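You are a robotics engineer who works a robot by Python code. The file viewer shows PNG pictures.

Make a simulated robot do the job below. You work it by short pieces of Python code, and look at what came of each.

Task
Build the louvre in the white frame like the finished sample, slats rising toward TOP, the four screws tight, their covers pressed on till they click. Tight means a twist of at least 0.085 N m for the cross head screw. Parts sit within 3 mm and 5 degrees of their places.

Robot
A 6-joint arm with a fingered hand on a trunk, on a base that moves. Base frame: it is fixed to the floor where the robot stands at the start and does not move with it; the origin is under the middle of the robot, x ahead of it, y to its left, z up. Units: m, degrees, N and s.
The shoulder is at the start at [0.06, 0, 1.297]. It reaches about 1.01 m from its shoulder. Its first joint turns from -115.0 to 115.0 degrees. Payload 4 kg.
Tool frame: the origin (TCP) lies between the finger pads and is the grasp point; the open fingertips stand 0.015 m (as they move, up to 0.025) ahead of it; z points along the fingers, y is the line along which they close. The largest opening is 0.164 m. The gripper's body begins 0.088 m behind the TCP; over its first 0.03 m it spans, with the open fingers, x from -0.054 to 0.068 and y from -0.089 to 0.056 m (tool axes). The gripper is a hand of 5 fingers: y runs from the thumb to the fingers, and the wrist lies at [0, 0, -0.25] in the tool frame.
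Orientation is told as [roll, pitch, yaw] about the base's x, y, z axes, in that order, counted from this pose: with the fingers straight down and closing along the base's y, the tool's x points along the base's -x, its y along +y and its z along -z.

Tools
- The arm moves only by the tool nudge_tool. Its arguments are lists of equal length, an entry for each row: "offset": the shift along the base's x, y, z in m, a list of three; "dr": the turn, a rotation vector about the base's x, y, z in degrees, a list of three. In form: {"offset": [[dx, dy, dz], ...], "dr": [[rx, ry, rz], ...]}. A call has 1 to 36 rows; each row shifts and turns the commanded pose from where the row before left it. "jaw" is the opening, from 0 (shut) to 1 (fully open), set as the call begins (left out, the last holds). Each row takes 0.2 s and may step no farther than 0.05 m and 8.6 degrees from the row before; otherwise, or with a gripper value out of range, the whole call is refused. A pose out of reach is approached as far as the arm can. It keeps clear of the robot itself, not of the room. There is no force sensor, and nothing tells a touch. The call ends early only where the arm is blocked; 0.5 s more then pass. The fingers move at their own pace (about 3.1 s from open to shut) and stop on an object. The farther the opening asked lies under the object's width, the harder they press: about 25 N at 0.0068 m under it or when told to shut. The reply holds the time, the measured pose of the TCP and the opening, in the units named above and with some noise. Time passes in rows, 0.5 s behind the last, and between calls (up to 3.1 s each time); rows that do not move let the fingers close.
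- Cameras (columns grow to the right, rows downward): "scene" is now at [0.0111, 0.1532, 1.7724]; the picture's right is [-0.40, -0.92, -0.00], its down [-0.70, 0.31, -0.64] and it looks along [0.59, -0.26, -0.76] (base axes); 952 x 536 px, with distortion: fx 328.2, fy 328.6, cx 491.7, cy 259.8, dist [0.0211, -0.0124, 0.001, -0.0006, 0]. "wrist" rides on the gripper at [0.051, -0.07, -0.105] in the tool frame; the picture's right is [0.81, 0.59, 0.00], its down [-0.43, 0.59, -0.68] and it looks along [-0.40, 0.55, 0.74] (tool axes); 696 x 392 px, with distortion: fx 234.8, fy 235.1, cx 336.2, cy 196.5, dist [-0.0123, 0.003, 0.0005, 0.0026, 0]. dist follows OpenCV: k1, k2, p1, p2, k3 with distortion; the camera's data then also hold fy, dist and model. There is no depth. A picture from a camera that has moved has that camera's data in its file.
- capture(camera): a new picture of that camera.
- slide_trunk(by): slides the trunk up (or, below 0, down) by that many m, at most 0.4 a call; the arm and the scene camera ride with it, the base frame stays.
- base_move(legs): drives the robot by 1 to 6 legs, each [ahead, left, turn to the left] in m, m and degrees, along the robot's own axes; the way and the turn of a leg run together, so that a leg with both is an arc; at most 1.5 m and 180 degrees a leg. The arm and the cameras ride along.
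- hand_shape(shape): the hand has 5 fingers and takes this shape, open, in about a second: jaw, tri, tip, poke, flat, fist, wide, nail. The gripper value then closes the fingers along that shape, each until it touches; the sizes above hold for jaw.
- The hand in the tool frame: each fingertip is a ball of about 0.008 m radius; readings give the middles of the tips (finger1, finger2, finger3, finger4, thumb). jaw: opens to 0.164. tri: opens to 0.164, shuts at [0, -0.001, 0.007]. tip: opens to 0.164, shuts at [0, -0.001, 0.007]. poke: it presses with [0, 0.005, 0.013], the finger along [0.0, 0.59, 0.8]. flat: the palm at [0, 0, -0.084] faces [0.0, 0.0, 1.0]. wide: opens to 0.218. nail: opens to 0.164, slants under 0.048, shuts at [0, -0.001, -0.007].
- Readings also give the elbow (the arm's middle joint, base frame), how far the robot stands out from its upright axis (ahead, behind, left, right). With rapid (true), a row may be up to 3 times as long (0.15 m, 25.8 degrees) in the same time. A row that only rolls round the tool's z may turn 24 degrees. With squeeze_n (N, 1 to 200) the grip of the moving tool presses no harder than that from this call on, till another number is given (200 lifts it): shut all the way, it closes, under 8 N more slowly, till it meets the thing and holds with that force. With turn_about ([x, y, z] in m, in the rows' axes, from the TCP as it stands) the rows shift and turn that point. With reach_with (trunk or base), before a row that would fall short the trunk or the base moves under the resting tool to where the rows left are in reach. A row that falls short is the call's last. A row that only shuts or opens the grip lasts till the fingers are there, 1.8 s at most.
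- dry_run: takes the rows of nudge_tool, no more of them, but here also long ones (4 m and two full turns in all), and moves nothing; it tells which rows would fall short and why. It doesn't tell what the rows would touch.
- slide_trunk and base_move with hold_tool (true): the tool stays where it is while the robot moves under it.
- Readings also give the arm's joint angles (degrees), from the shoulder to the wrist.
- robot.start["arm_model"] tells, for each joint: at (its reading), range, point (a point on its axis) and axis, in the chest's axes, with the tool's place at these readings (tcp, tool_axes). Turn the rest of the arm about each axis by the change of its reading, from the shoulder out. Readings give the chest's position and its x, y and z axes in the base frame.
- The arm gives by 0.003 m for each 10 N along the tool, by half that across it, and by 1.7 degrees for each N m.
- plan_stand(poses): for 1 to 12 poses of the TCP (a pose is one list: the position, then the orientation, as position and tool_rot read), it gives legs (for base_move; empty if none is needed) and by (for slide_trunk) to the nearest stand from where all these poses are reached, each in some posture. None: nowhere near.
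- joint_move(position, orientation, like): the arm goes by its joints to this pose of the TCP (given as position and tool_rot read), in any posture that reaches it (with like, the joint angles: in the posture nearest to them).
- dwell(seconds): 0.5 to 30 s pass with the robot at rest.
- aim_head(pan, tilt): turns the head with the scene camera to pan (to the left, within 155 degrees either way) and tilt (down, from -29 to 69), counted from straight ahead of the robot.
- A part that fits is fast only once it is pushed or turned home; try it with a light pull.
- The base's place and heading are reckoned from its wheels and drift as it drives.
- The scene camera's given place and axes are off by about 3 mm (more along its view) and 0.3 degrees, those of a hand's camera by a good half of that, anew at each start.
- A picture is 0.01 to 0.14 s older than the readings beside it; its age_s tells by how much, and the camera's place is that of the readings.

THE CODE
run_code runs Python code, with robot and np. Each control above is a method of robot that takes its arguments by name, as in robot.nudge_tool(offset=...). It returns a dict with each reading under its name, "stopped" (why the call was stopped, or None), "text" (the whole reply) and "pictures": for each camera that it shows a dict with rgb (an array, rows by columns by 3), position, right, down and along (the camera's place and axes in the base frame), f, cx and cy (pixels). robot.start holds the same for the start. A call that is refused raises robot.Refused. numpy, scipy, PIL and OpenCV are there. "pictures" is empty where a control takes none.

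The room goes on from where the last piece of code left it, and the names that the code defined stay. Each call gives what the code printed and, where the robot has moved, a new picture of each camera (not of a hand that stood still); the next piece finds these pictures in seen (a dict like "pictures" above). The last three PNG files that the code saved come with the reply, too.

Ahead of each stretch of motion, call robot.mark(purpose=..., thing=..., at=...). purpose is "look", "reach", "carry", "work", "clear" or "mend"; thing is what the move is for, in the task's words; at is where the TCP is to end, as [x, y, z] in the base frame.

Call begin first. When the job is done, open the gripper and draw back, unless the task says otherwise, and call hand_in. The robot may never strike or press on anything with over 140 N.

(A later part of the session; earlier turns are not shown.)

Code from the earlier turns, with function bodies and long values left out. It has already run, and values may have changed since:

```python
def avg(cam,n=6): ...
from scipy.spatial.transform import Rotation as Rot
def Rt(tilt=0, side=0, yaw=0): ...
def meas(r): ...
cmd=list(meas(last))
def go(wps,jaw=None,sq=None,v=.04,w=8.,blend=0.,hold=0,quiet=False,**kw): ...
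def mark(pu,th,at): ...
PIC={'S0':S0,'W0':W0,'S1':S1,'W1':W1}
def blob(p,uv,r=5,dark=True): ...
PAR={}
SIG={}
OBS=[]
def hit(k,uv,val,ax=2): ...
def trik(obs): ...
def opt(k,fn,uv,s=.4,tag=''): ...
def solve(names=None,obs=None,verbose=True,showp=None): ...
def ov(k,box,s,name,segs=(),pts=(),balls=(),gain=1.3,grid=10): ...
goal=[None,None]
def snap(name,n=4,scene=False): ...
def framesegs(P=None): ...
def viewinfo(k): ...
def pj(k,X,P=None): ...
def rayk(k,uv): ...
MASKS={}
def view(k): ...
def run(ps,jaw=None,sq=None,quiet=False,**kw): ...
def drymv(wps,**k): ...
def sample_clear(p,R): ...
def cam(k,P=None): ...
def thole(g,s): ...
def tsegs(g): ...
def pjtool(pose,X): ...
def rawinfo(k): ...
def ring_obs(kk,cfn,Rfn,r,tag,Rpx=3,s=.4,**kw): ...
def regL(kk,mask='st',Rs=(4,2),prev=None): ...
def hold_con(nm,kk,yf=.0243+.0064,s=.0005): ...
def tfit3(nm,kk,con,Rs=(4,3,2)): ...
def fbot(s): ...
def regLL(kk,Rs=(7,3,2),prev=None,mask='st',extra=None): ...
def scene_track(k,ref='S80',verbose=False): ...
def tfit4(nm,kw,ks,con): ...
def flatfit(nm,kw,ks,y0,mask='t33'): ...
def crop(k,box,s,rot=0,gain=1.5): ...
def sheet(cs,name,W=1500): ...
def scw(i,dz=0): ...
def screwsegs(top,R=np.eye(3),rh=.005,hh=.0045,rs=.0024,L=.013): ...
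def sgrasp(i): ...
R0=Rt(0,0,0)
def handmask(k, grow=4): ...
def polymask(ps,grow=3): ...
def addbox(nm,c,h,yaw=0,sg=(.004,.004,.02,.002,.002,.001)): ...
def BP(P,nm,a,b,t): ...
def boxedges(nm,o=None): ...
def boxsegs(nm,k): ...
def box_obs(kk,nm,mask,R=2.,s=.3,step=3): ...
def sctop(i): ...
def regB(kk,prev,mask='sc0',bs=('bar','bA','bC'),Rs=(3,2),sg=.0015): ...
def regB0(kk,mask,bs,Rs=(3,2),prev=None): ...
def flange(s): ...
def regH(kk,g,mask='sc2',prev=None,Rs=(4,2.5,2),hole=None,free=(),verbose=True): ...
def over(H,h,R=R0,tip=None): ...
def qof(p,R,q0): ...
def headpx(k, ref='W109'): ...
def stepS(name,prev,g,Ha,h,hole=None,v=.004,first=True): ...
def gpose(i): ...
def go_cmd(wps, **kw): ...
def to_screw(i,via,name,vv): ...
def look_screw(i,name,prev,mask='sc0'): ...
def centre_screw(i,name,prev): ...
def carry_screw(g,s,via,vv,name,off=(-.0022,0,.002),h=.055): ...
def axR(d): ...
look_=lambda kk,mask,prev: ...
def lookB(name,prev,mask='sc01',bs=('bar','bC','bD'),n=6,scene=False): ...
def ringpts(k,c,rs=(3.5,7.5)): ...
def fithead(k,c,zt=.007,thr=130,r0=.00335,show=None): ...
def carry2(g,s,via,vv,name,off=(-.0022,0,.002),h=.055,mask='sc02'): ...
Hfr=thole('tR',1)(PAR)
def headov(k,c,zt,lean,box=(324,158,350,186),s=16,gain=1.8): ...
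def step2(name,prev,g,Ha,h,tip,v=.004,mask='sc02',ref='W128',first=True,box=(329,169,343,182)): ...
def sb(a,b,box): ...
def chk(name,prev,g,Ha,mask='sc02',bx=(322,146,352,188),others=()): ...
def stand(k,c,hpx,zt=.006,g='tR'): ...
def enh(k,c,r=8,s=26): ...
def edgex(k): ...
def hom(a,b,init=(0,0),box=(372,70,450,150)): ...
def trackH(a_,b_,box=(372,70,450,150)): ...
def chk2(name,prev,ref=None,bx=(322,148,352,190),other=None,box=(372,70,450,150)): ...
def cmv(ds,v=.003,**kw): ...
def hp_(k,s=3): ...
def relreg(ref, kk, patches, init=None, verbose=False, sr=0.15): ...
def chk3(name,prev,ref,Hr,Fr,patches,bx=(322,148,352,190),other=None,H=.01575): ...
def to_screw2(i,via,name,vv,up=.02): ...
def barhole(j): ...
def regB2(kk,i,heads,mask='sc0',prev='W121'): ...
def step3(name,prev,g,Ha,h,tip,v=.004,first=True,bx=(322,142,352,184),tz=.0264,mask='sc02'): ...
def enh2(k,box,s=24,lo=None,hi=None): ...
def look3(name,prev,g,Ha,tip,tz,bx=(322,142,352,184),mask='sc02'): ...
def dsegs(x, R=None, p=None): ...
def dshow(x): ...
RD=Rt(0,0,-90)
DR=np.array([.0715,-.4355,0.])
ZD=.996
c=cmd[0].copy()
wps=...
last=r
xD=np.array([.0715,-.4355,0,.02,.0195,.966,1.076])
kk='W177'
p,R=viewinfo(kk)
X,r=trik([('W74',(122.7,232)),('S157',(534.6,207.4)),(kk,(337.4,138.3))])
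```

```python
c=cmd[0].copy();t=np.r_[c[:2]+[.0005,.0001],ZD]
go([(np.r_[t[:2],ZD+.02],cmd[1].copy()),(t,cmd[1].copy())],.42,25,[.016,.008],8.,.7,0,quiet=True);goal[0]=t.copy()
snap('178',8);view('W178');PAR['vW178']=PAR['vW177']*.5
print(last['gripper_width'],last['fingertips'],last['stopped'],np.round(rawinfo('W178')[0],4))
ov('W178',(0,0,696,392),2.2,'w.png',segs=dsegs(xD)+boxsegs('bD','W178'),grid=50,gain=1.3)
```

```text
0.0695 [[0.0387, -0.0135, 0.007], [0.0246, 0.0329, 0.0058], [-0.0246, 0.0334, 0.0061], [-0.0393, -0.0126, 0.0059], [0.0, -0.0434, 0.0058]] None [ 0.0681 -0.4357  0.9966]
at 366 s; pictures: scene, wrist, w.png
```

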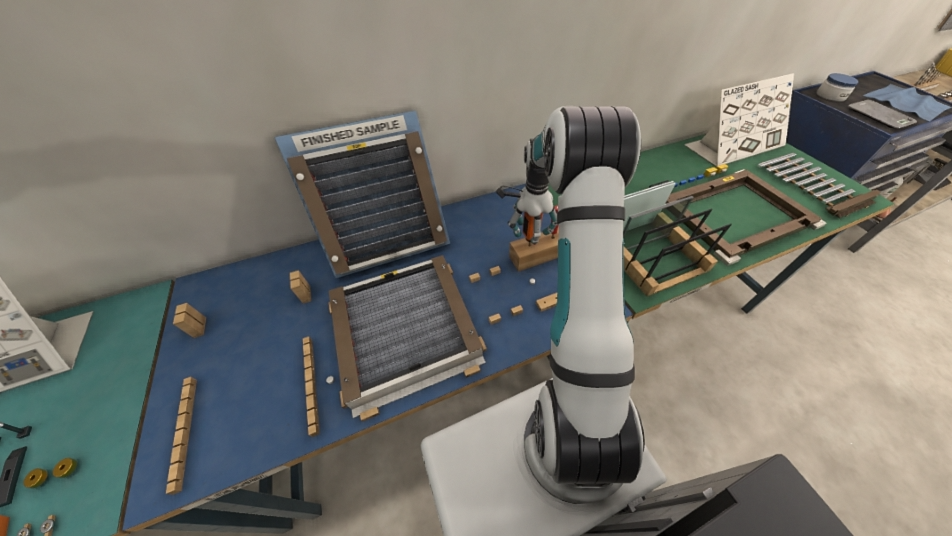

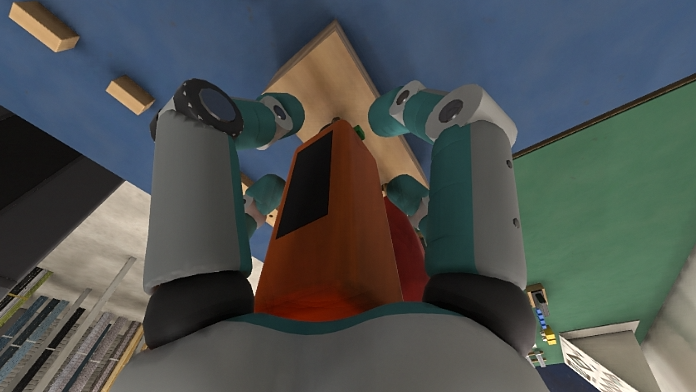

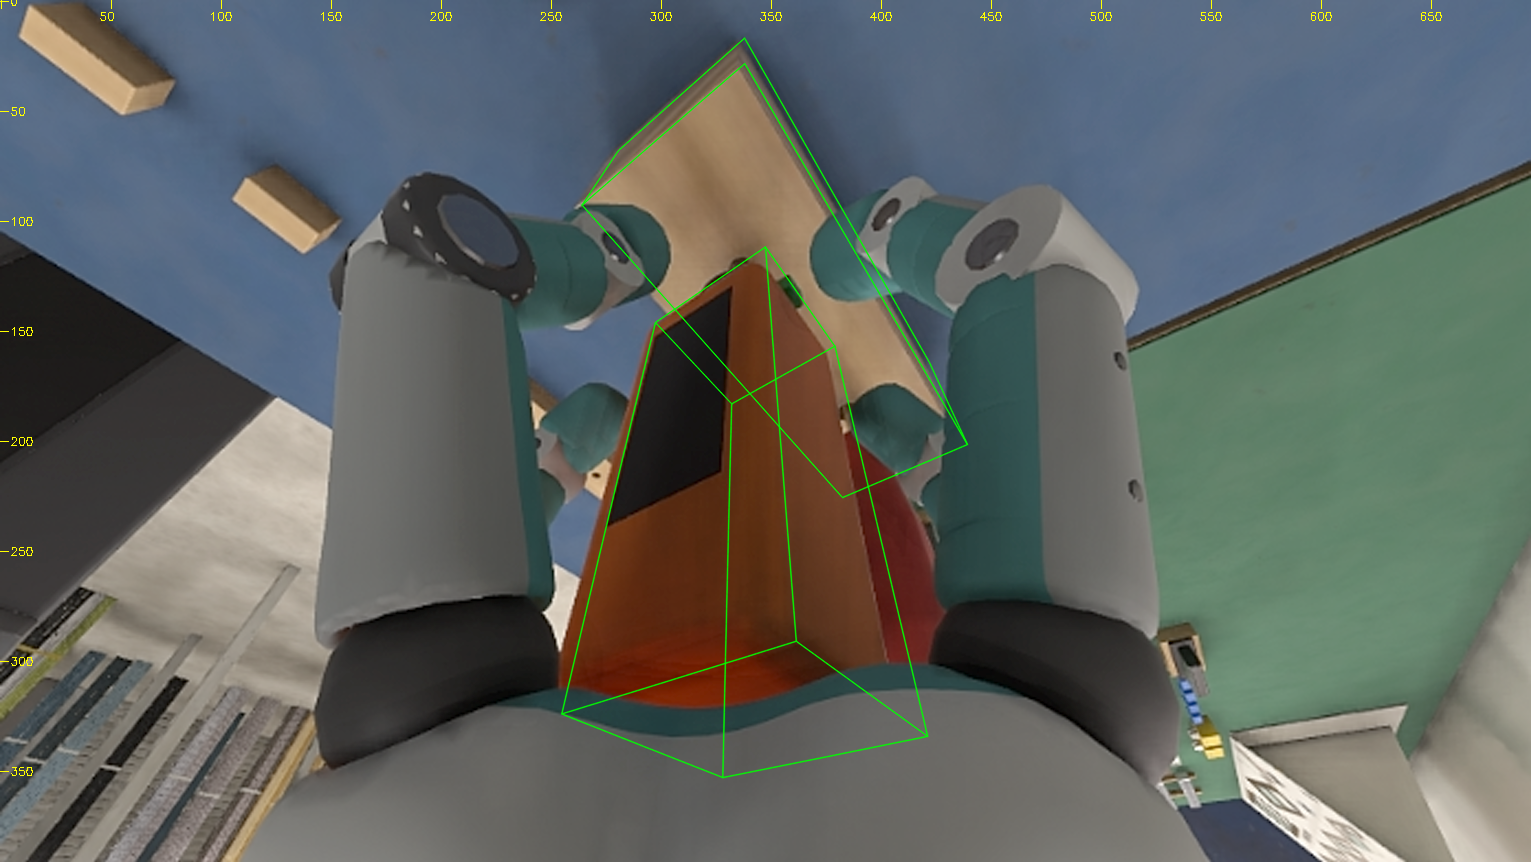

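```python
c=cmd[0].copy();t=c+[-.001,.001,0]
run([(t,cmd[1].copy())]*5,0.,25,True);goal[0]=t.copy()
snap('179',8);view('W179');PAR['vW179']=PAR['vW178'].copy()
print(last['gripper_width'],last['fingertips'],last['stopped'],np.round(rawinfo('W179')[0],4))
sheet([crop(k,(230,60,450,330),3,gain=1.5) for k in('W178','W179')],'t.png',1400)
```

```text
0.0446 [[0.0278, -0.009, 0.0073], [0.0213, 0.029, 0.0069], [-0.0203, 0.0282, 0.006], [-0.0267, -0.0075, 0.0069], [-0.0003, -0.0274, 0.0059]] None [ 0.0668 -0.4352  0.996 ]
at 367 s; pictures: scene, wrist, t.png
```

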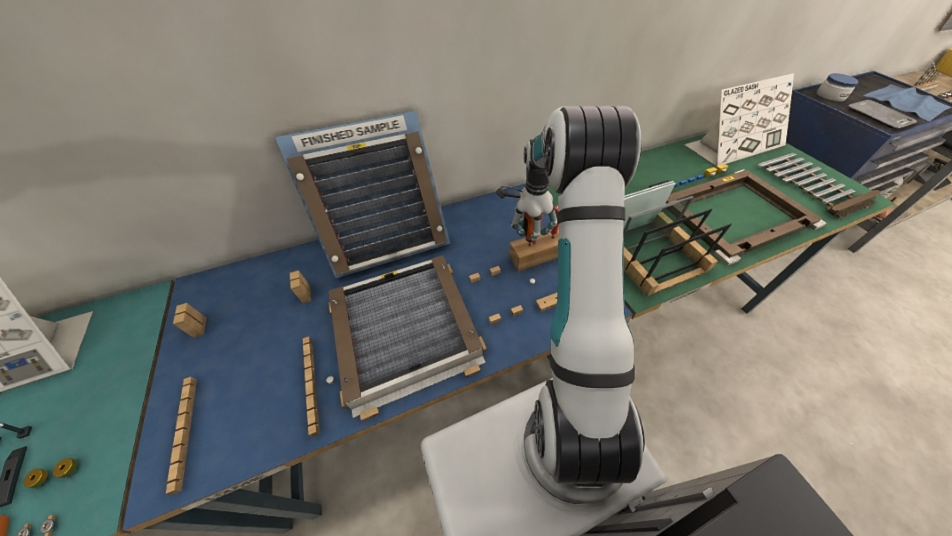

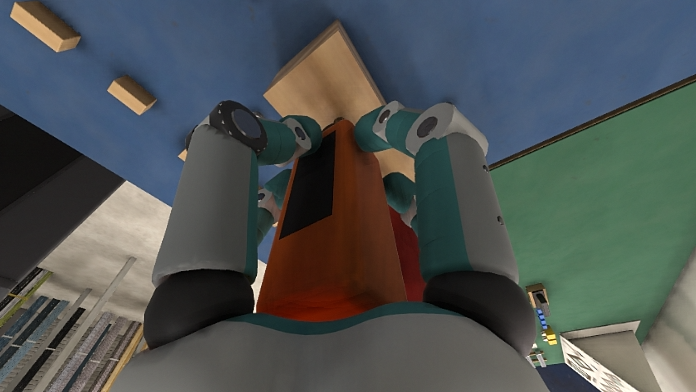

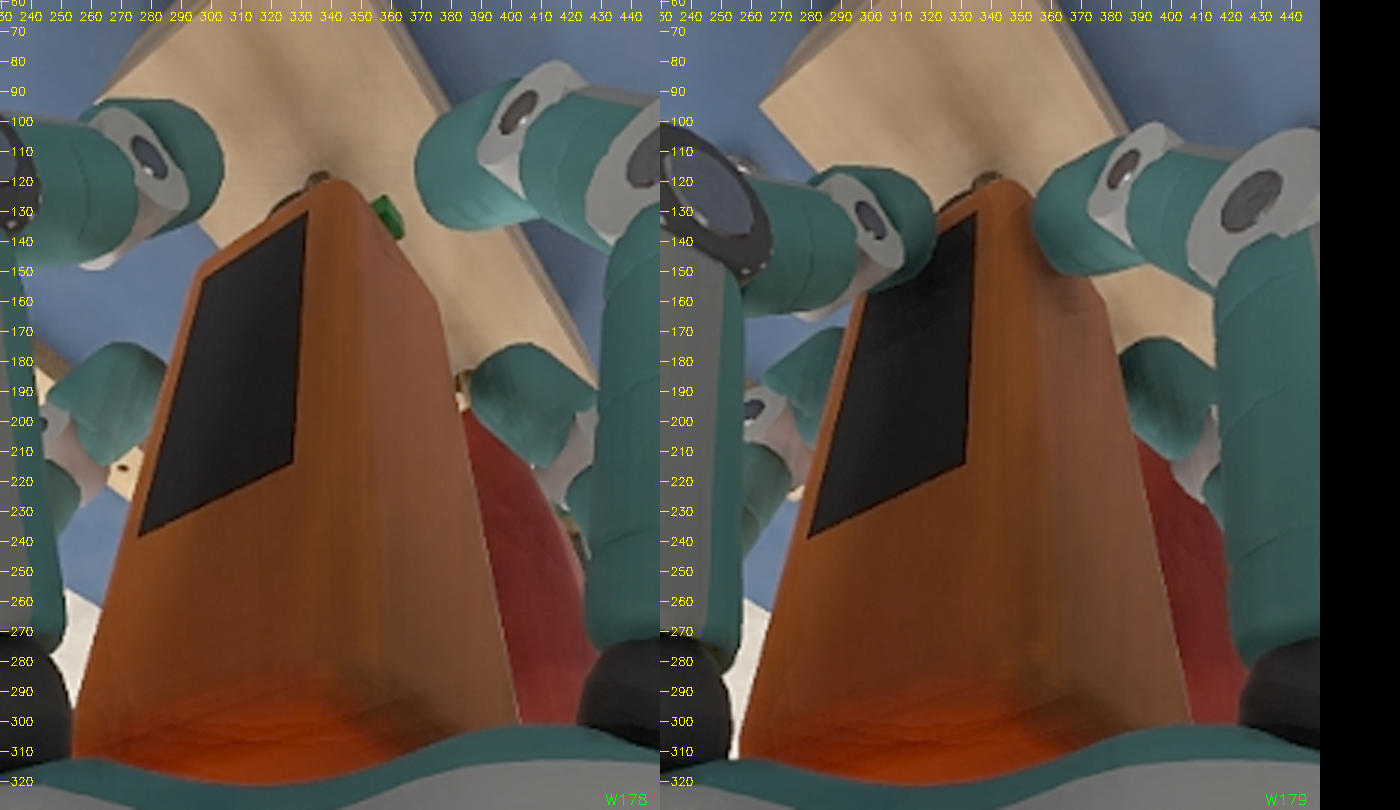

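```python
CG=(cmd[0].copy(),cmd[1].copy())
mark('carry','driver',CG[0]+[0,0,.08])
cmv([(0,0,12),(0,0,68)],v=[.006,.016],blend=.7)
snap('180',12,scene=True);view('W180');PAR['vW180']=PAR['vW177']*.5
print(last['gripper_width'],last['fingertips'],last['stopped'],np.round(rawinfo('W180')[0],4),sb('W179','W180',(300,165,345,225)))
sheet([crop('W180',(305,60,370,140),9,gain=1.5),crop('S180',(505,170,575,260),8,gain=1.3)],'t.png',1400)
```

```text
0.043 [[0.0257, -0.0086, 0.0053], [0.0171, 0.0264, 0.0055], [-0.0165, 0.0251, 0.0047], [-0.0252, -0.0083, 0.0054], [-0.0002, -0.0256, 0.0062]] None [ 0.0701 -0.4342  1.0768] [-0.86 -0.34]
at 369 s; pictures: scene, wrist, t.png
```

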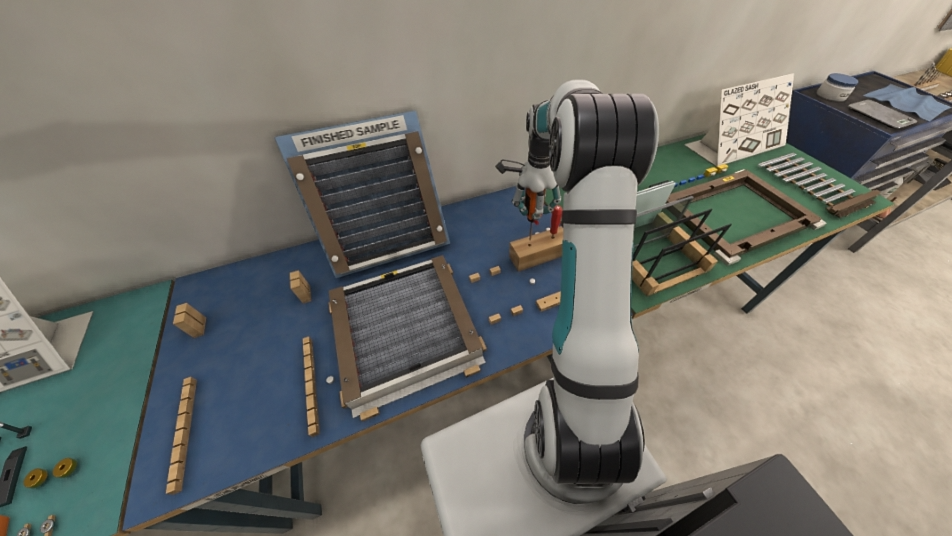

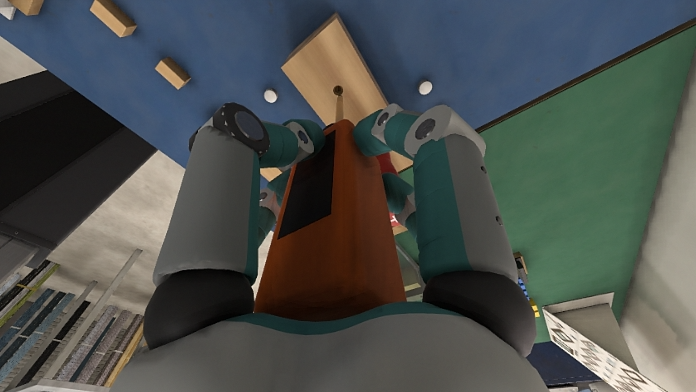

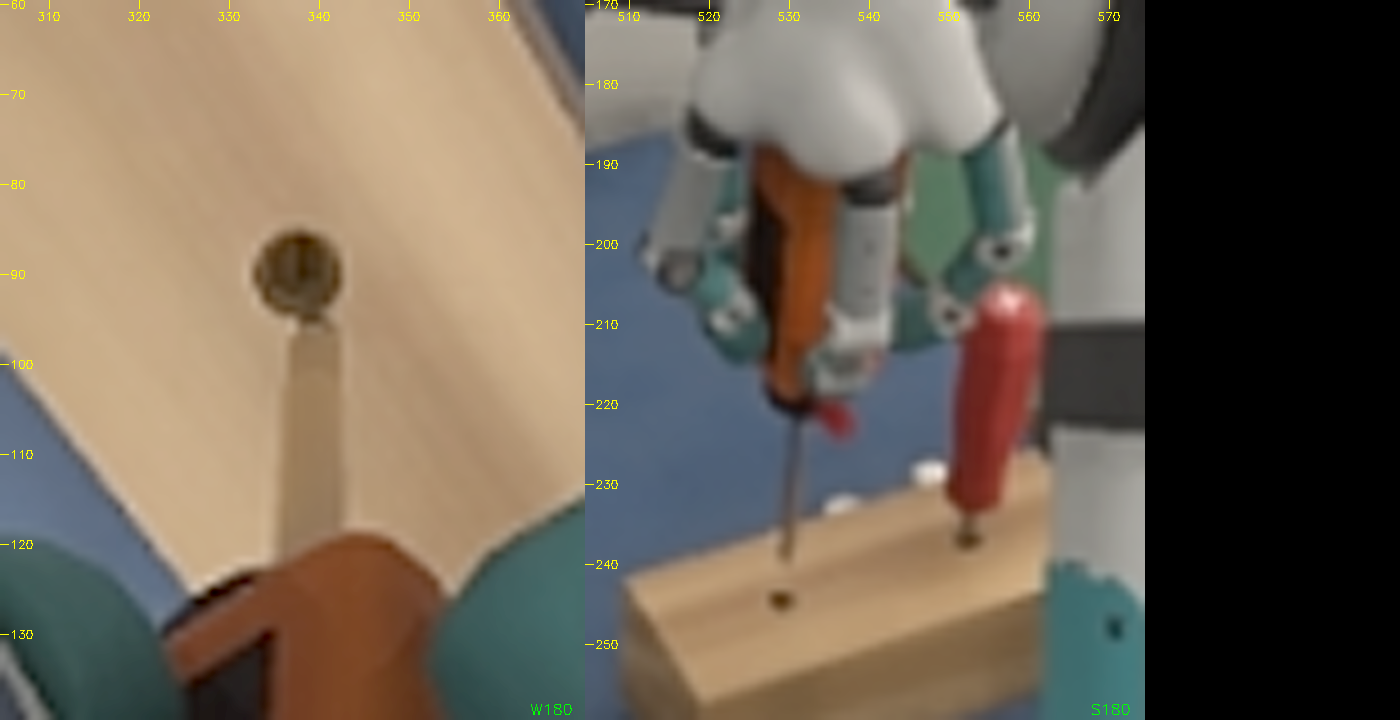

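```python
PIC['S180']=avg('scene',32);scene_track('S180');PIC['W180']['rgb']=avg('wrist',24)['rgb']
kk='W180';MASKS['dr']=polymask([[(140,330),(150,250),(185,130),(220,95),(310,112),(332,115),(332,92),(347,92),(347,112),(385,98),(455,98),(492,135),(520,270),(545,330),(545,392),(110,392)]])
OBS[:]=[o for o in OBS if o[1]!=kk];PAR['v'+kk][:]=[.001,0,0,0,0,0];SIG['v'+kk]=(PAR['v'+kk].copy(),np.r_[[.0015]*3,np.radians([.15]*3)])
for R_ in(4,2):
    OBS[:]=[o for o in OBS if o[1]!=kk]
    for b in('bD','bC','bE','bB','bA'): 
        try: box_obs(kk,b,MASKS['dr'],R=R_,s=.6)
        except Exception as e: print(b,e)
    solve(['v'+kk],[o for o in OBS if o[1]==kk],verbose=R_==2)
p,R=viewinfo(kk);print(np.round(p,4),np.round((p-cmd[0])*1e3,1),np.round(Rot.from_matrix(R@RD.T).as_rotvec(degrees=True),2))
def cline(k,ys,x0,x1,ch,sign=-1):
    out=[]
    for y in ys:
        g=PIC[k]['rgb'][y,x0:x1].astype(float)@ch;bg=np.linspace(g[:2].mean(),g[-2:].mean(),len(g));w=np.clip(sign*(g-bg),0,None);w=np.where(w>.25*w.max(),w,0)
        out.append((x0+(w*np.arange(len(g))).sum()/w.sum(),y,w.max(),w.sum()/w.max()))
    return np.array(out)
cw=cline(kk,range(96,119,2),331,348,np.array([.3,.4,.3]));print(np.round(cw,2).tolist())
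cs_=cline('S180',range(223,243),526,535,np.array([0,.3,.7]));print(np.round(cs_,2).tolist())
hb=np.array(blob(PIC[kk],(337.6,90),6));hs=np.array(blob(PIC['S180'],(529.2,244.5),3));print(hb,hs)
Hb,r=trik([(kk,(337.6,89.9)),('S180',hs)]);print(np.round(Hb*1e3,1),r,np.round(hit(kk,(337.6,89.9),.9175)*1e3,1),np.round(hit('S180',hs,.9175)*1e3,1))
sheet([enh2('W180',(328,82,350,124),20),enh2('S180',(520,216,540,250),24)],'t.png',1400)
```

```text
S180 10 patches, rms 0.038
vW180 [ 2.4 -0.3 -0.9  1.   1.1 -2.6] +- [0.6 0.7 0.8 2.2 2.2 1.8]
W180 bbD -0.5/0.0
[ 0.0726 -0.4349  1.0771] [ 3.6 -0.5  1.1] [ 0.1  -0.03  0.29]
[[339.87, 96.0, 46.81, 3.75], [339.37, 98.0, 40.82, 5.31], [339.39, 100.0, 39.26, 5.52], [339.15, 102.0, 33.75, 5.82], [338.96, 104.0, 37.21, 6.1], [338.96, 106.0, 37.46, 6.15], [339.0, 108.0, 40.95, 6.11], [338.99, 110.0, 42.8, 6.14], [339.21, 112.0, 42.42, 6.83], [339.24, 114.0, 43.88, 6.92], [339.03, 116.0, 46.66, 7.2], [338.95, 118.0, 52.35, 7.31]]
[[530.67, 223.0, 24.24, 1.48], [530.6, 224.0, 24.22, 1.67], [530.56, 225.0, 22.91, 1.79], [530.55, 226.0, 21.94, 1.83], [530.68, 227.0, 20.35, 2.27], [530.24, 228.0, 24.83, 2.04], [530.16, 229.0, 27.75, 1.99], [530.08, 230.0, 28.5, 1.89], [529.99, 231.0, 28.13, 1.76], [529.91, 232.0, 25.88, 1.78], [529.83, 233.0, 21.72, 1.85], [530.59, 234.0, 23.8, 2.91], [529.88, 235.0, 35.52, 2.15], [530.0, 236.0, 34.75, 1.0], [529.98, 237.0, 47.03, 1.65], [529.56, 238.0, 48.8, 1.78], [529.54, 239.0, 38.38, 1.85], [529.63, 240.0, 13.73, 1.6], [534.0, 241.0, 2.15, 1.0], [531.57, 242.0, 3.33, 2.63]]
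[337.7685  90.1979] [528.9939 244.5658]
[  72.6 -435.8  918.7] [0.1, 0.1] [  72.3 -436.3  917.5] [  73.5 -436.2  917.5]
at 369 s; pictures: t.png
```

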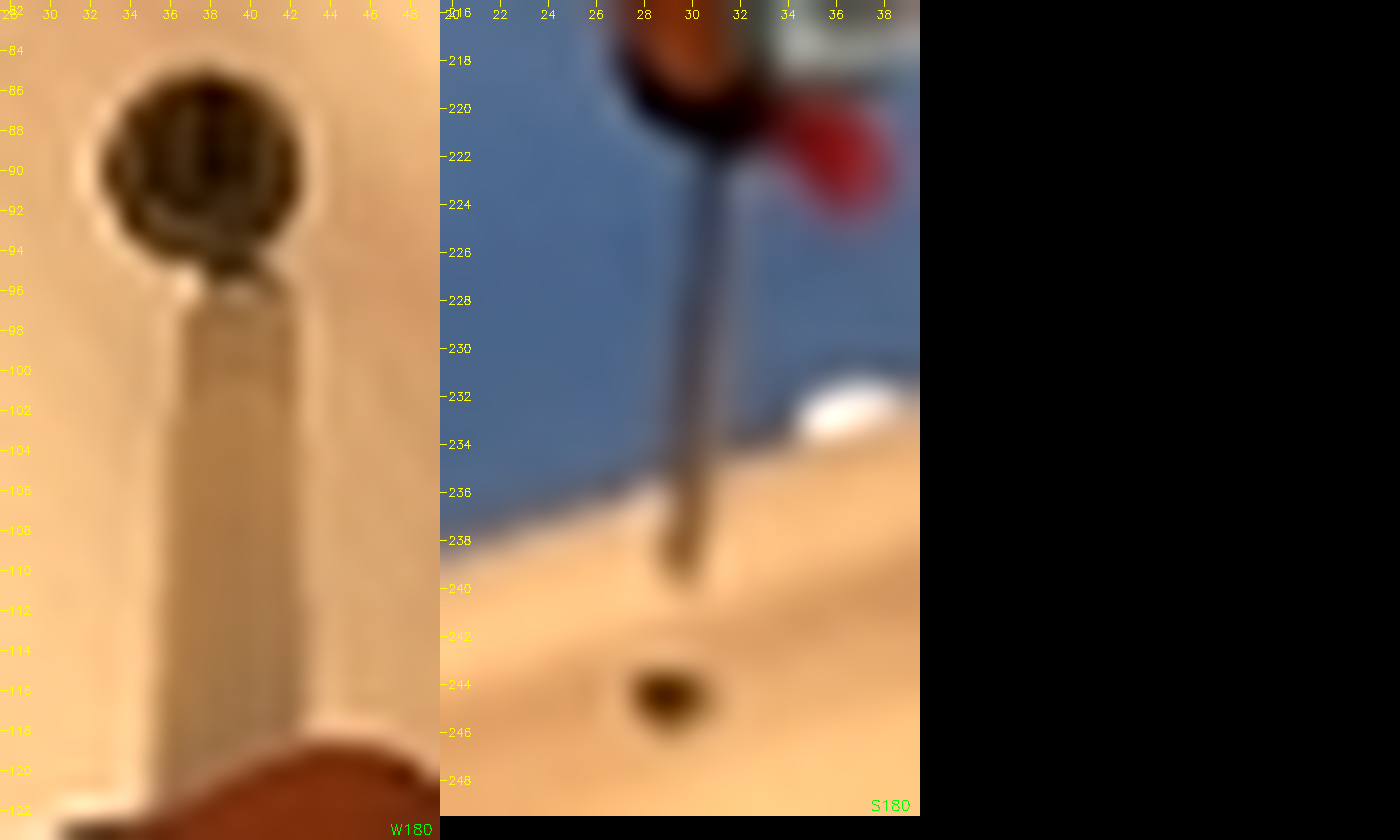

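```python
Tp,r=trik([('W180',(339.4,95.2)),('S180',(529.55,240.3))]);p,R=viewinfo('W180');BT=R.T@(Tp-p);print(np.round(Tp*1e3,1),r,'in tool',np.round(BT*1e3,1),'rel hole',np.round((Tp-Hb)*1e3,1))
def plane(k,a,b):
    o,d1=rayk(k,a);_,d2=rayk(k,b);n=np.cross(d1,d2);return n/np.linalg.norm(n)
n1=plane('W180',(339.4,98),(338.95,118));n2=plane('S180',(529.6,239),(530.85,223));a=np.cross(n1,n2);a/=np.linalg.norm(a)*np.sign(-a[2]);print('axis in tool deg',np.round(np.degrees(R.T@a),2))
print('vertical px',pj('S180',np.array([Tp,Tp+[0,0,.06]])),pj('W180',np.array([Tp,Tp+[0,0,.06]])),pj('W180',np.array([p+R@[0,0,z] for z in(.145,.085,.007)])))
print(np.round((R@[0,0,1]),4))
for nm,k,uv in(('c2','W180',(270.3,95.6)),('c3','W180',(425.3,88.3)),('c2','W177',(277.5,82.5)),('c3','W177',(417.2,74.8)),('c4','W177',(431,99.5))): print(nm,k,np.round(hit(k,uv,.8566)*1e3,1))
```

```text
[  74.3 -436.7  936.3] [0.1, 0.1] in tool [  1.6   2.  140.8] rel hole [ 1.8 -0.9 17.6]
axis in tool deg [-0.59  2.19 57.25]
vertical px [[529.5157 240.3122]
 [531.3138 226.6537]] [[339.4398  95.3121]
 [339.8607 121.1945]] [[337.0298  93.1836]
 [336.942  118.3548]
 [336.7961 174.8549]]
[ 0.0005  0.0017 -1.    ]
c2 W180 [ -17.8 -405.2  856.6]
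c3 W180 [ 156.3 -518.6  856.6]
c2 W177 [ -18.1 -403.8  856.6]
c3 W177 [ 157.9 -517.1  856.6]
c4 W177 [ 161.3 -564.   856.6]
at 369 s; pictures: none, as the robot has not moved
```

```python
aT=np.array([np.tan(np.radians(.7)),np.tan(np.radians(.85)),1]);aT/=np.linalg.norm(aT)
RB=Rot.align_vectors([[0,0,-1]],[RD@aT])[0].as_matrix()@RD
SH={'fr':np.r_[Hfr[:2]+[.0003,-.0008],.911],'nr':np.r_[thole('tR',-1)(PAR)[:2]+[-.0003,-.0005],.911],'nl':np.r_[thole('tL',1)(PAR)[:2]+[.0003,.0004],.9103],'fl':np.r_[thole('tL',-1)(PAR)[:2]+[.0005,.0004],.9105]}
def to_head(n,name,via=(),vv=(),off=(-.002,0,.001),h=.022):
    t=SH[n]+[0,0,h]-RB@BT+off;mark('carry','driver',t-[0,0,h]);go_cmd(list(via)+[(t,RB)],v=list(vv)+[.04],w=3.,blend=.7,hold=1)
    kk='W'+name;snap(name,16,scene=True);view(kk);PAR['v'+kk][:]=PAR['vW180']
    print(last['clock'],last['gripper_width'],'body shift',sb('W180',kk,(300,165,345,225)))
    ov(kk,(0,0,696,392),2.2,'w.png',segs=tsegs('tR')+tsegs('tL')+framesegs()[:4]+framesegs()[8:12],grid=50,gain=1.3)
    c=pj('S'+name,SH[n])[0];x,y=int(c[0]),int(c[1])
    sheet([enh2(kk,(326,76,352,112),22),crop('S'+name,(x-20,y-28,x+20,y+12),18,gain=1.3)],'t.png',1400)
to_head('fr','181')
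```

```text
372.0 0.0432 body shift [-0.78 -1.19]
at 372 s; pictures: scene, wrist, w.png, t.png
```

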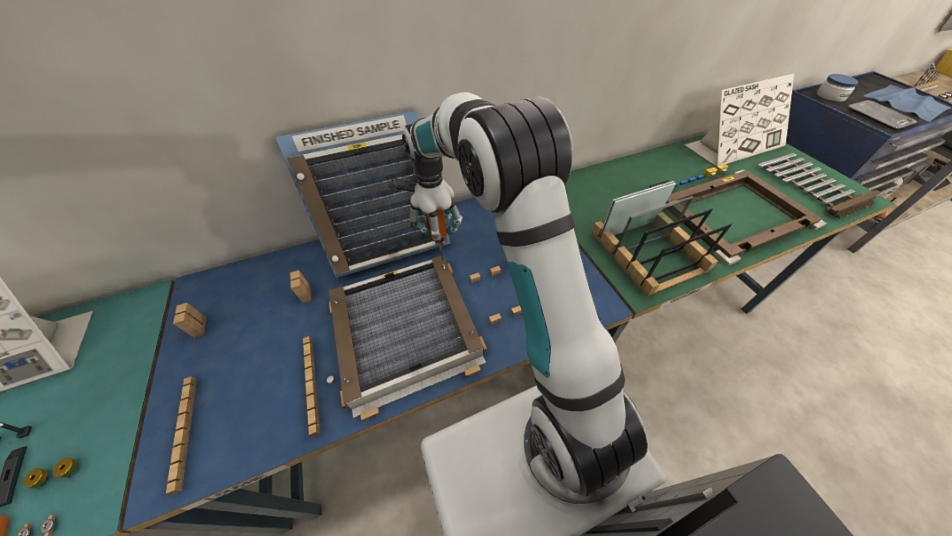

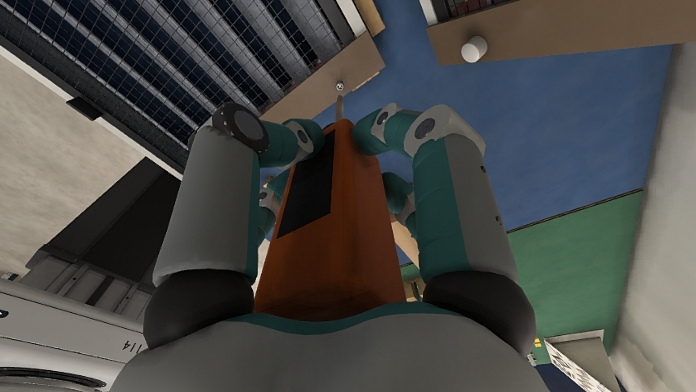

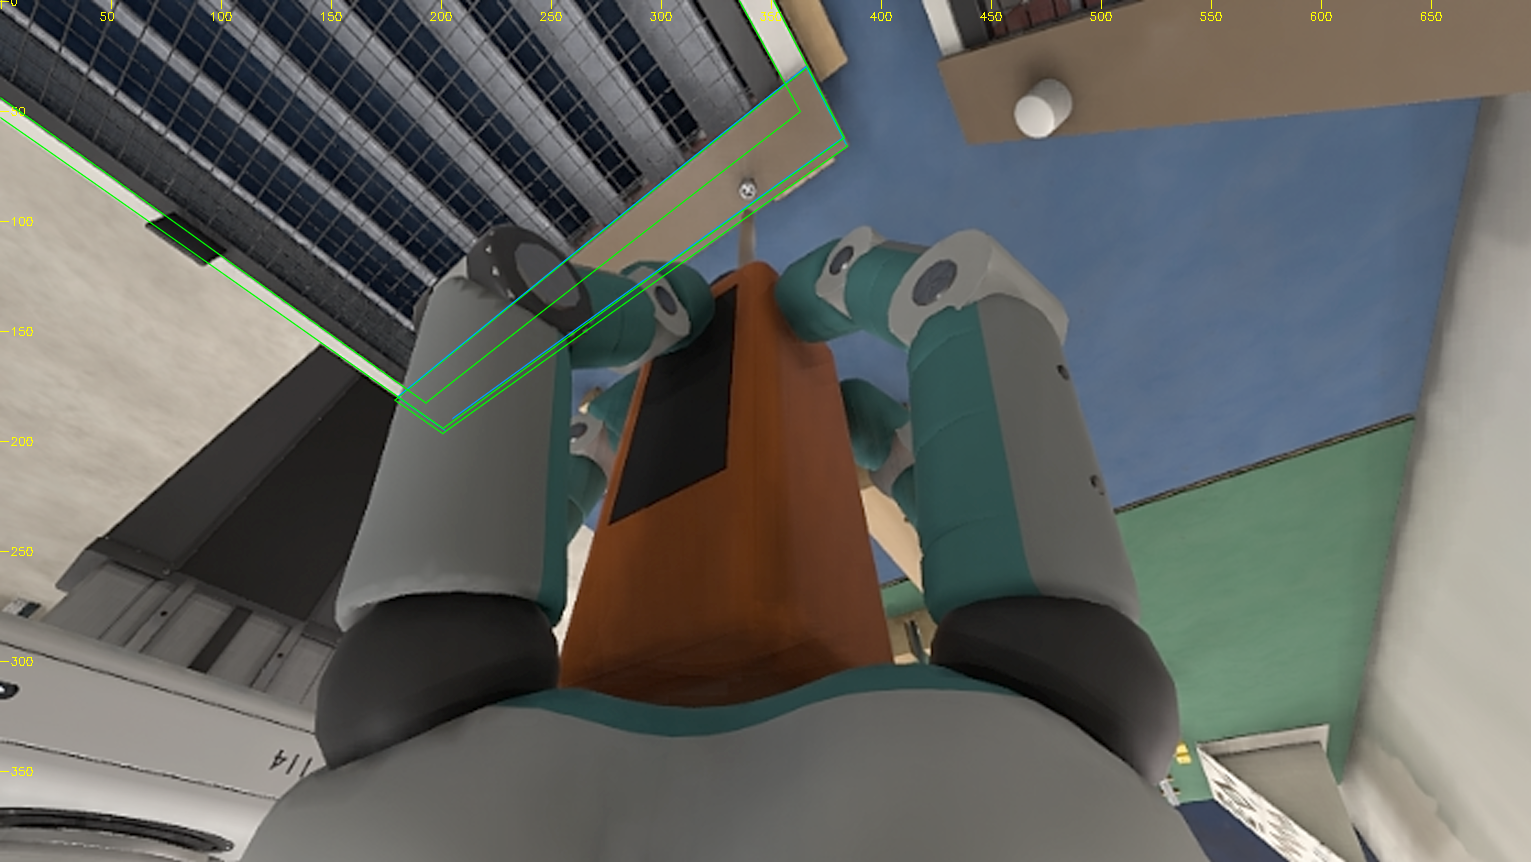

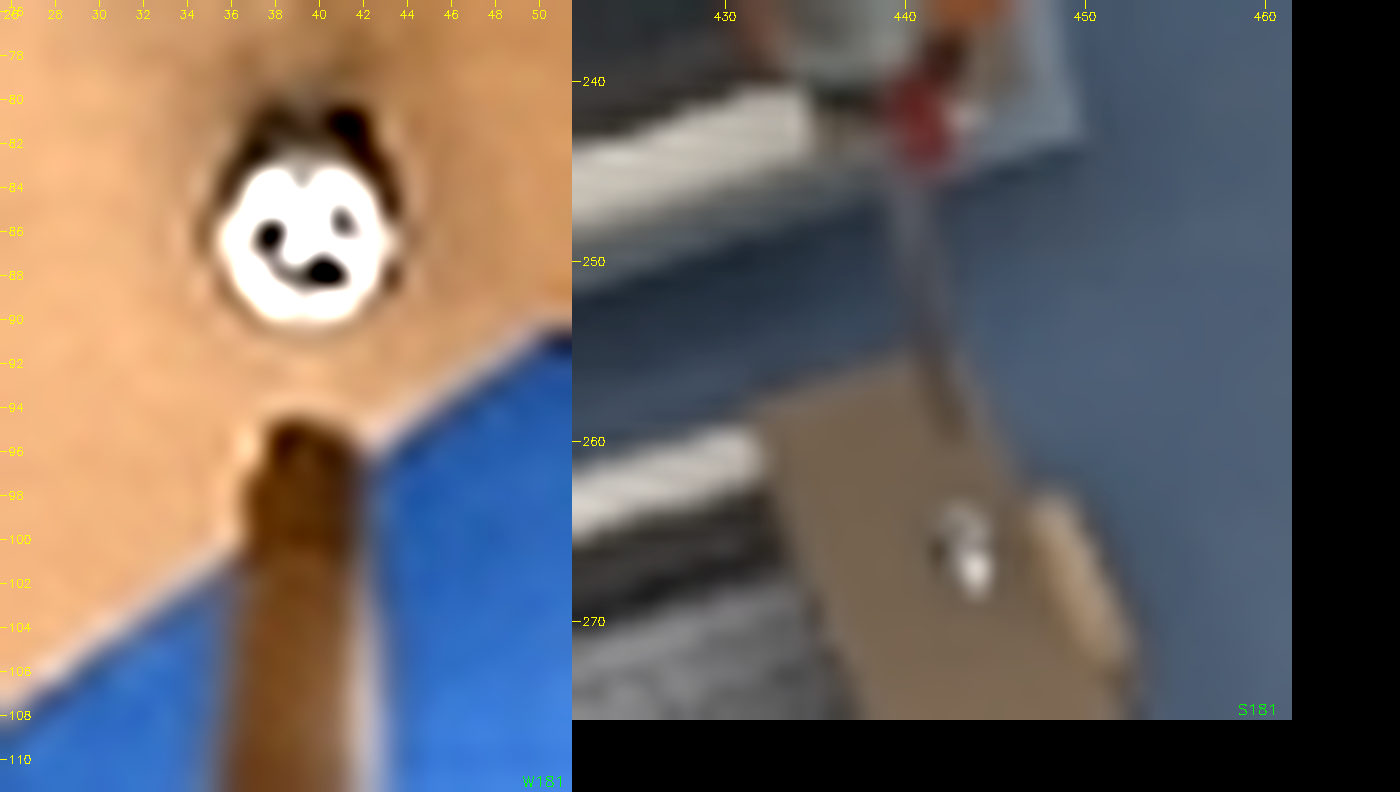

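```python
kk='W181'
ov(kk,(0,0,696,392),2.2,'w.png',segs=tsegs('tR')+tsegs('tL')+framesegs()[:4]+framesegs()[8:12],grid=50,gain=1.3)
c=pj('S181',SH['fr'])[0];x,y=int(c[0]),int(c[1])
sheet([enh2(kk,(326,76,352,112),22),crop('S181',(x-20,y-28,x+20,y+12),18,gain=1.3)],'t.png',1400)
```

```text
at 372 s; pictures: w.png, t.png
```

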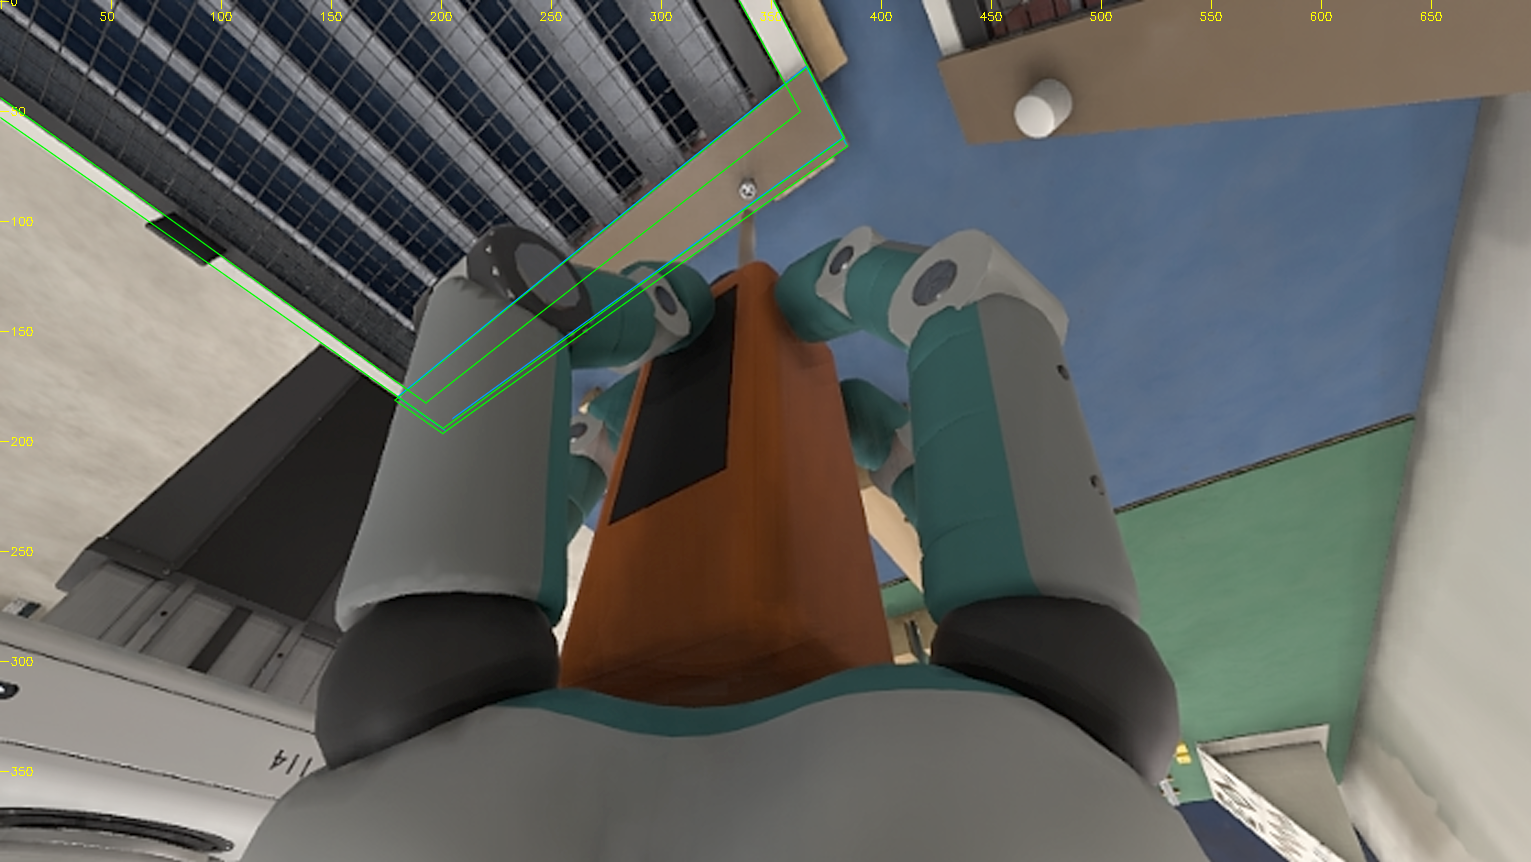

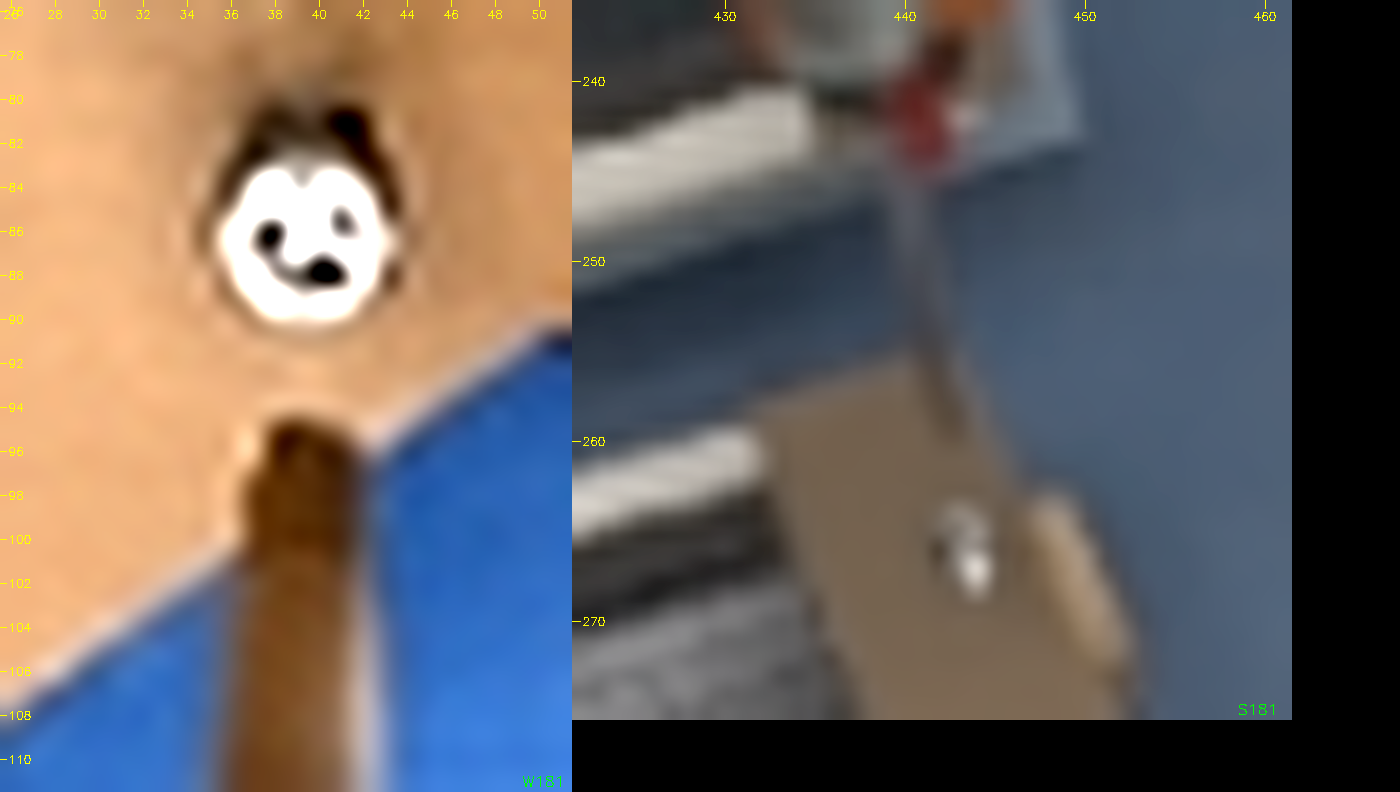

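```python
scene_track('S181')
print('init',viewinfo('W181')[0])
v0=PAR['vW181'].copy()
try:
    p,R=regH('W181','tR',mask='dr')
    print('reg',p,np.round(Rot.from_matrix(R@RB.T).as_rotvec(degrees=True),2), PAR['vW181']-v0)
except Exception as e: print('ERR',e)
p,R=viewinfo('W181')
Hh=hit('W181',(339.4,86.3),.9105);print('head by wrist',Hh,'scene px of it',pj('S181',Hh))
print('head tri',trik([('W181',(339.4,86.3)),('S181',(443.2,265.6))]))
tip=p+R@BT;print('tip model',tip,pj('W181',tip),pj('S181',tip))
print('tip tri',trik([('W181',(339.3,95)),('S181',(442.6,260.3))]))
for z in (.928,.930,.932,.934,.936): 
    X=hit('W181',(339.3,95.2),z);print(z,X,np.round((X-Hh)*1e3,1),pj('S181',X))
print('scene cam',cam('S181')[0])
```

```text
S181 11 patches, rms 0.041
init [ 0.1072 -0.1607  1.0747]
vW181 [ 2.7 -1.7  0.4  0.5 -1.6 -3.3] +- [0.6 0.7 0.6 2.1 2.1 1.7]
W181 ttRin -0.5/0.2 | W181 ttRout 1.1/0.6 | W181 ttRf -0.5/0.1
[('ttRin', 14), ('ttRout', 12), ('ttRf', 11), ('@eo-1', 14), ('@ei-1', 14), ('@eo1', 7), ('@ei1', 5)]
reg [ 0.1072 -0.1606  1.0729] [0.19 0.05 0.21] [ 0.0003 -0.0014  0.0012 -0.0005 -0.0027 -0.0007]
head by wrist [ 0.1079 -0.1581  0.9105] scene px of it [[442.9391 265.0555]]
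head tri (array([ 0.1074, -0.1586,  0.9082]), [0.1, 0.1])
tip model [ 0.107  -0.16    0.9321] [[339.4398  95.3121]] [[442.8535 260.5646]]
tip tri (array([ 0.1073, -0.1594,  0.9332]), [0.0, 0.0])
0.928 [ 0.1061 -0.161   0.928 ] [-1.8 -2.9 17.5] [[443.3944 261.5442]]
0.93 [ 0.1065 -0.1604  0.93  ] [-1.4 -2.3 19.5] [[443.1038 261.0773]]
0.932 [ 0.1069 -0.1599  0.932 ] [-1.  -1.8 21.5] [[442.8123 260.6091]]
0.934 [ 0.1073 -0.1593  0.934 ] [-0.6 -1.2 23.5] [[442.52   260.1395]]
0.936 [ 0.1078 -0.1588  0.936 ] [-0.1 -0.7 25.5] [[442.2268 259.6685]]
scene cam [-0.5282 -0.0422  1.6931]
at 372 s; pictures: none, as the robot has not moved
```

```python
mark('reach','far right screw',cmd[0]+[.0006,.0012,-.019])
cmv([(.6,1.2,-8),(0,0,-11)],v=.015,blend=.5,hold=1)
snap('182',16,scene=True);view('W182');PAR['vW182'][:]=PAR['vW181'];scene_track('S182')
print(last['clock'],last['gripper_width'],sb('W181','W182',(300,165,345,225)))
c=pj('S182',SH['fr'])[0];x,y=int(c[0]),int(c[1])
sheet([enh2('W182',(326,76,352,112),22),crop('S182',(x-20,y-28,x+20,y+12),18,gain=1.3)],'t.png',1400)
p,R=viewinfo('W182');print(p,pj('W182',Hh),pj('W182',p+R@BT))
```

```text
S182 11 patches, rms 0.043
373.1 0.0432 [-0.16 -0.62]
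[ 0.1072 -0.159   1.0546] [[340.1805  93.1895]] [[339.4398  95.3121]]
at 373 s; pictures: scene, wrist, t.png
```

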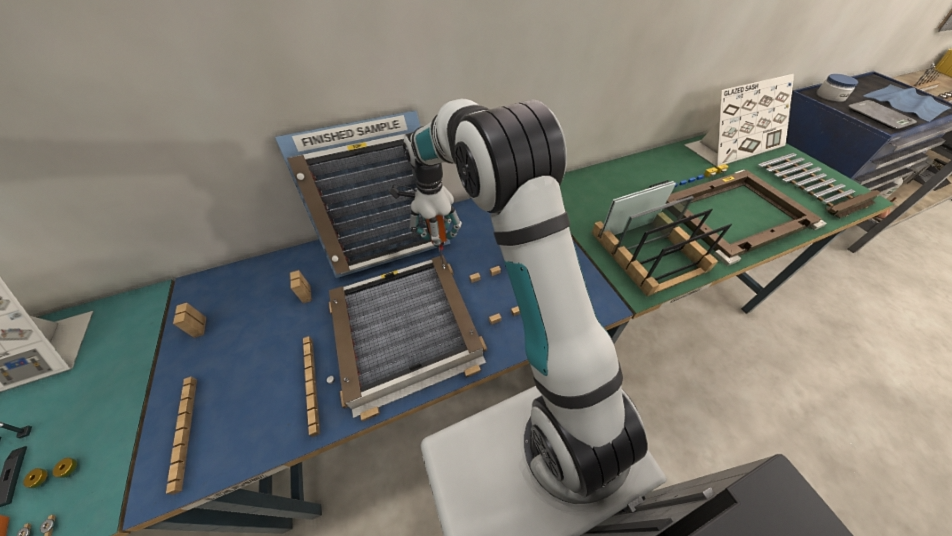

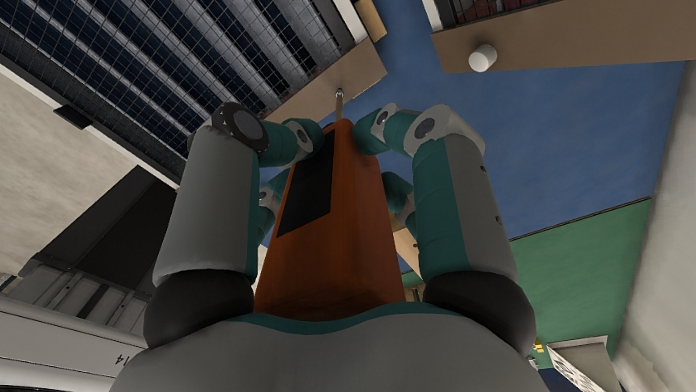

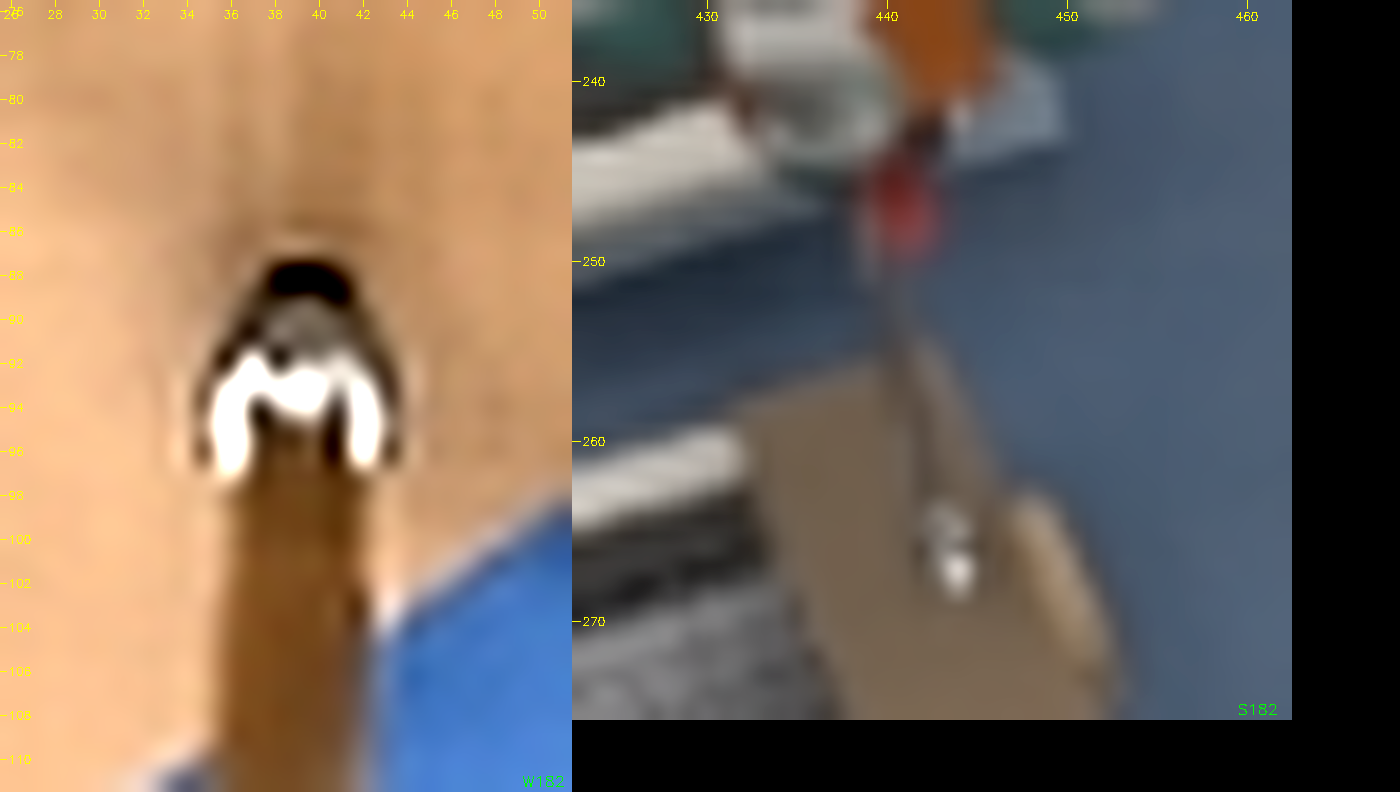

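```python
PT_fr=[(352,30,12,.895),(300,55,14,.899),(250,60,16,.897),(150,60,20,.897),(90,115,16,.90),(375,68,10,.899),(480,58,18,.96),(445,62,14,.918),(200,30,20,.897)]
def dchk(name,prev,ref,patches=None,n='fr'):
    kk='W'+name;snap(name,12,scene=True);view(kk);PAR['v'+kk][:]=PAR['v'+prev]
    s=''
    if patches:
        p,R,m,rms=relreg(ref,kk,patches,init=prev);s=f'reg {np.round(p,4)} d {np.round((p-viewinfo(prev)[0])*1e3,2)} n {m} rms {rms}'
    pm,Rm=meas(last)
    print(kk,'t',last['clock'],'w',last['gripper_width'],'meas-cmd',np.round((pm-cmd[0])*1e3,1),np.round(Rot.from_matrix(Rm@cmd[1].T).as_rotvec(degrees=True),2),'cmd',cmd[0],'pad shift',sb('W182',kk,(300,165,345,225)),sb('W182',kk,(270,205,300,245)),s)
    c=pj('S182',SH[n])[0];x,y=int(c[0]),int(c[1])
    sheet([enh2(kk,(326,80,352,112),18),crop(kk,(326,80,352,112),18,gain=1.3),crop('S'+name,(x-16,y-28,x+16,y+8),16,gain=1.3)],'t.png',1500)
mark('work','far right screw',cmd[0]+[0,0,-.008])
cmv([(0,0,-8)],v=.006,hold=3)
dchk('183','W182','W182',PT_fr)
```

```text
W183 t 374.1 w 0.0432 meas-cmd [-1.  -0.3  3.7] [ -0.74   1.22 -89.66] cmd [ 0.1068 -0.1573  1.0479] pad shift [-1.25 -2.49] [-1.19 -1.59] reg [ 0.1071 -0.1586  1.0484] d [-0.06  0.31 -6.19] n 9 rms 0.15
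at 376 s; pictures: scene, wrist, t.png
```

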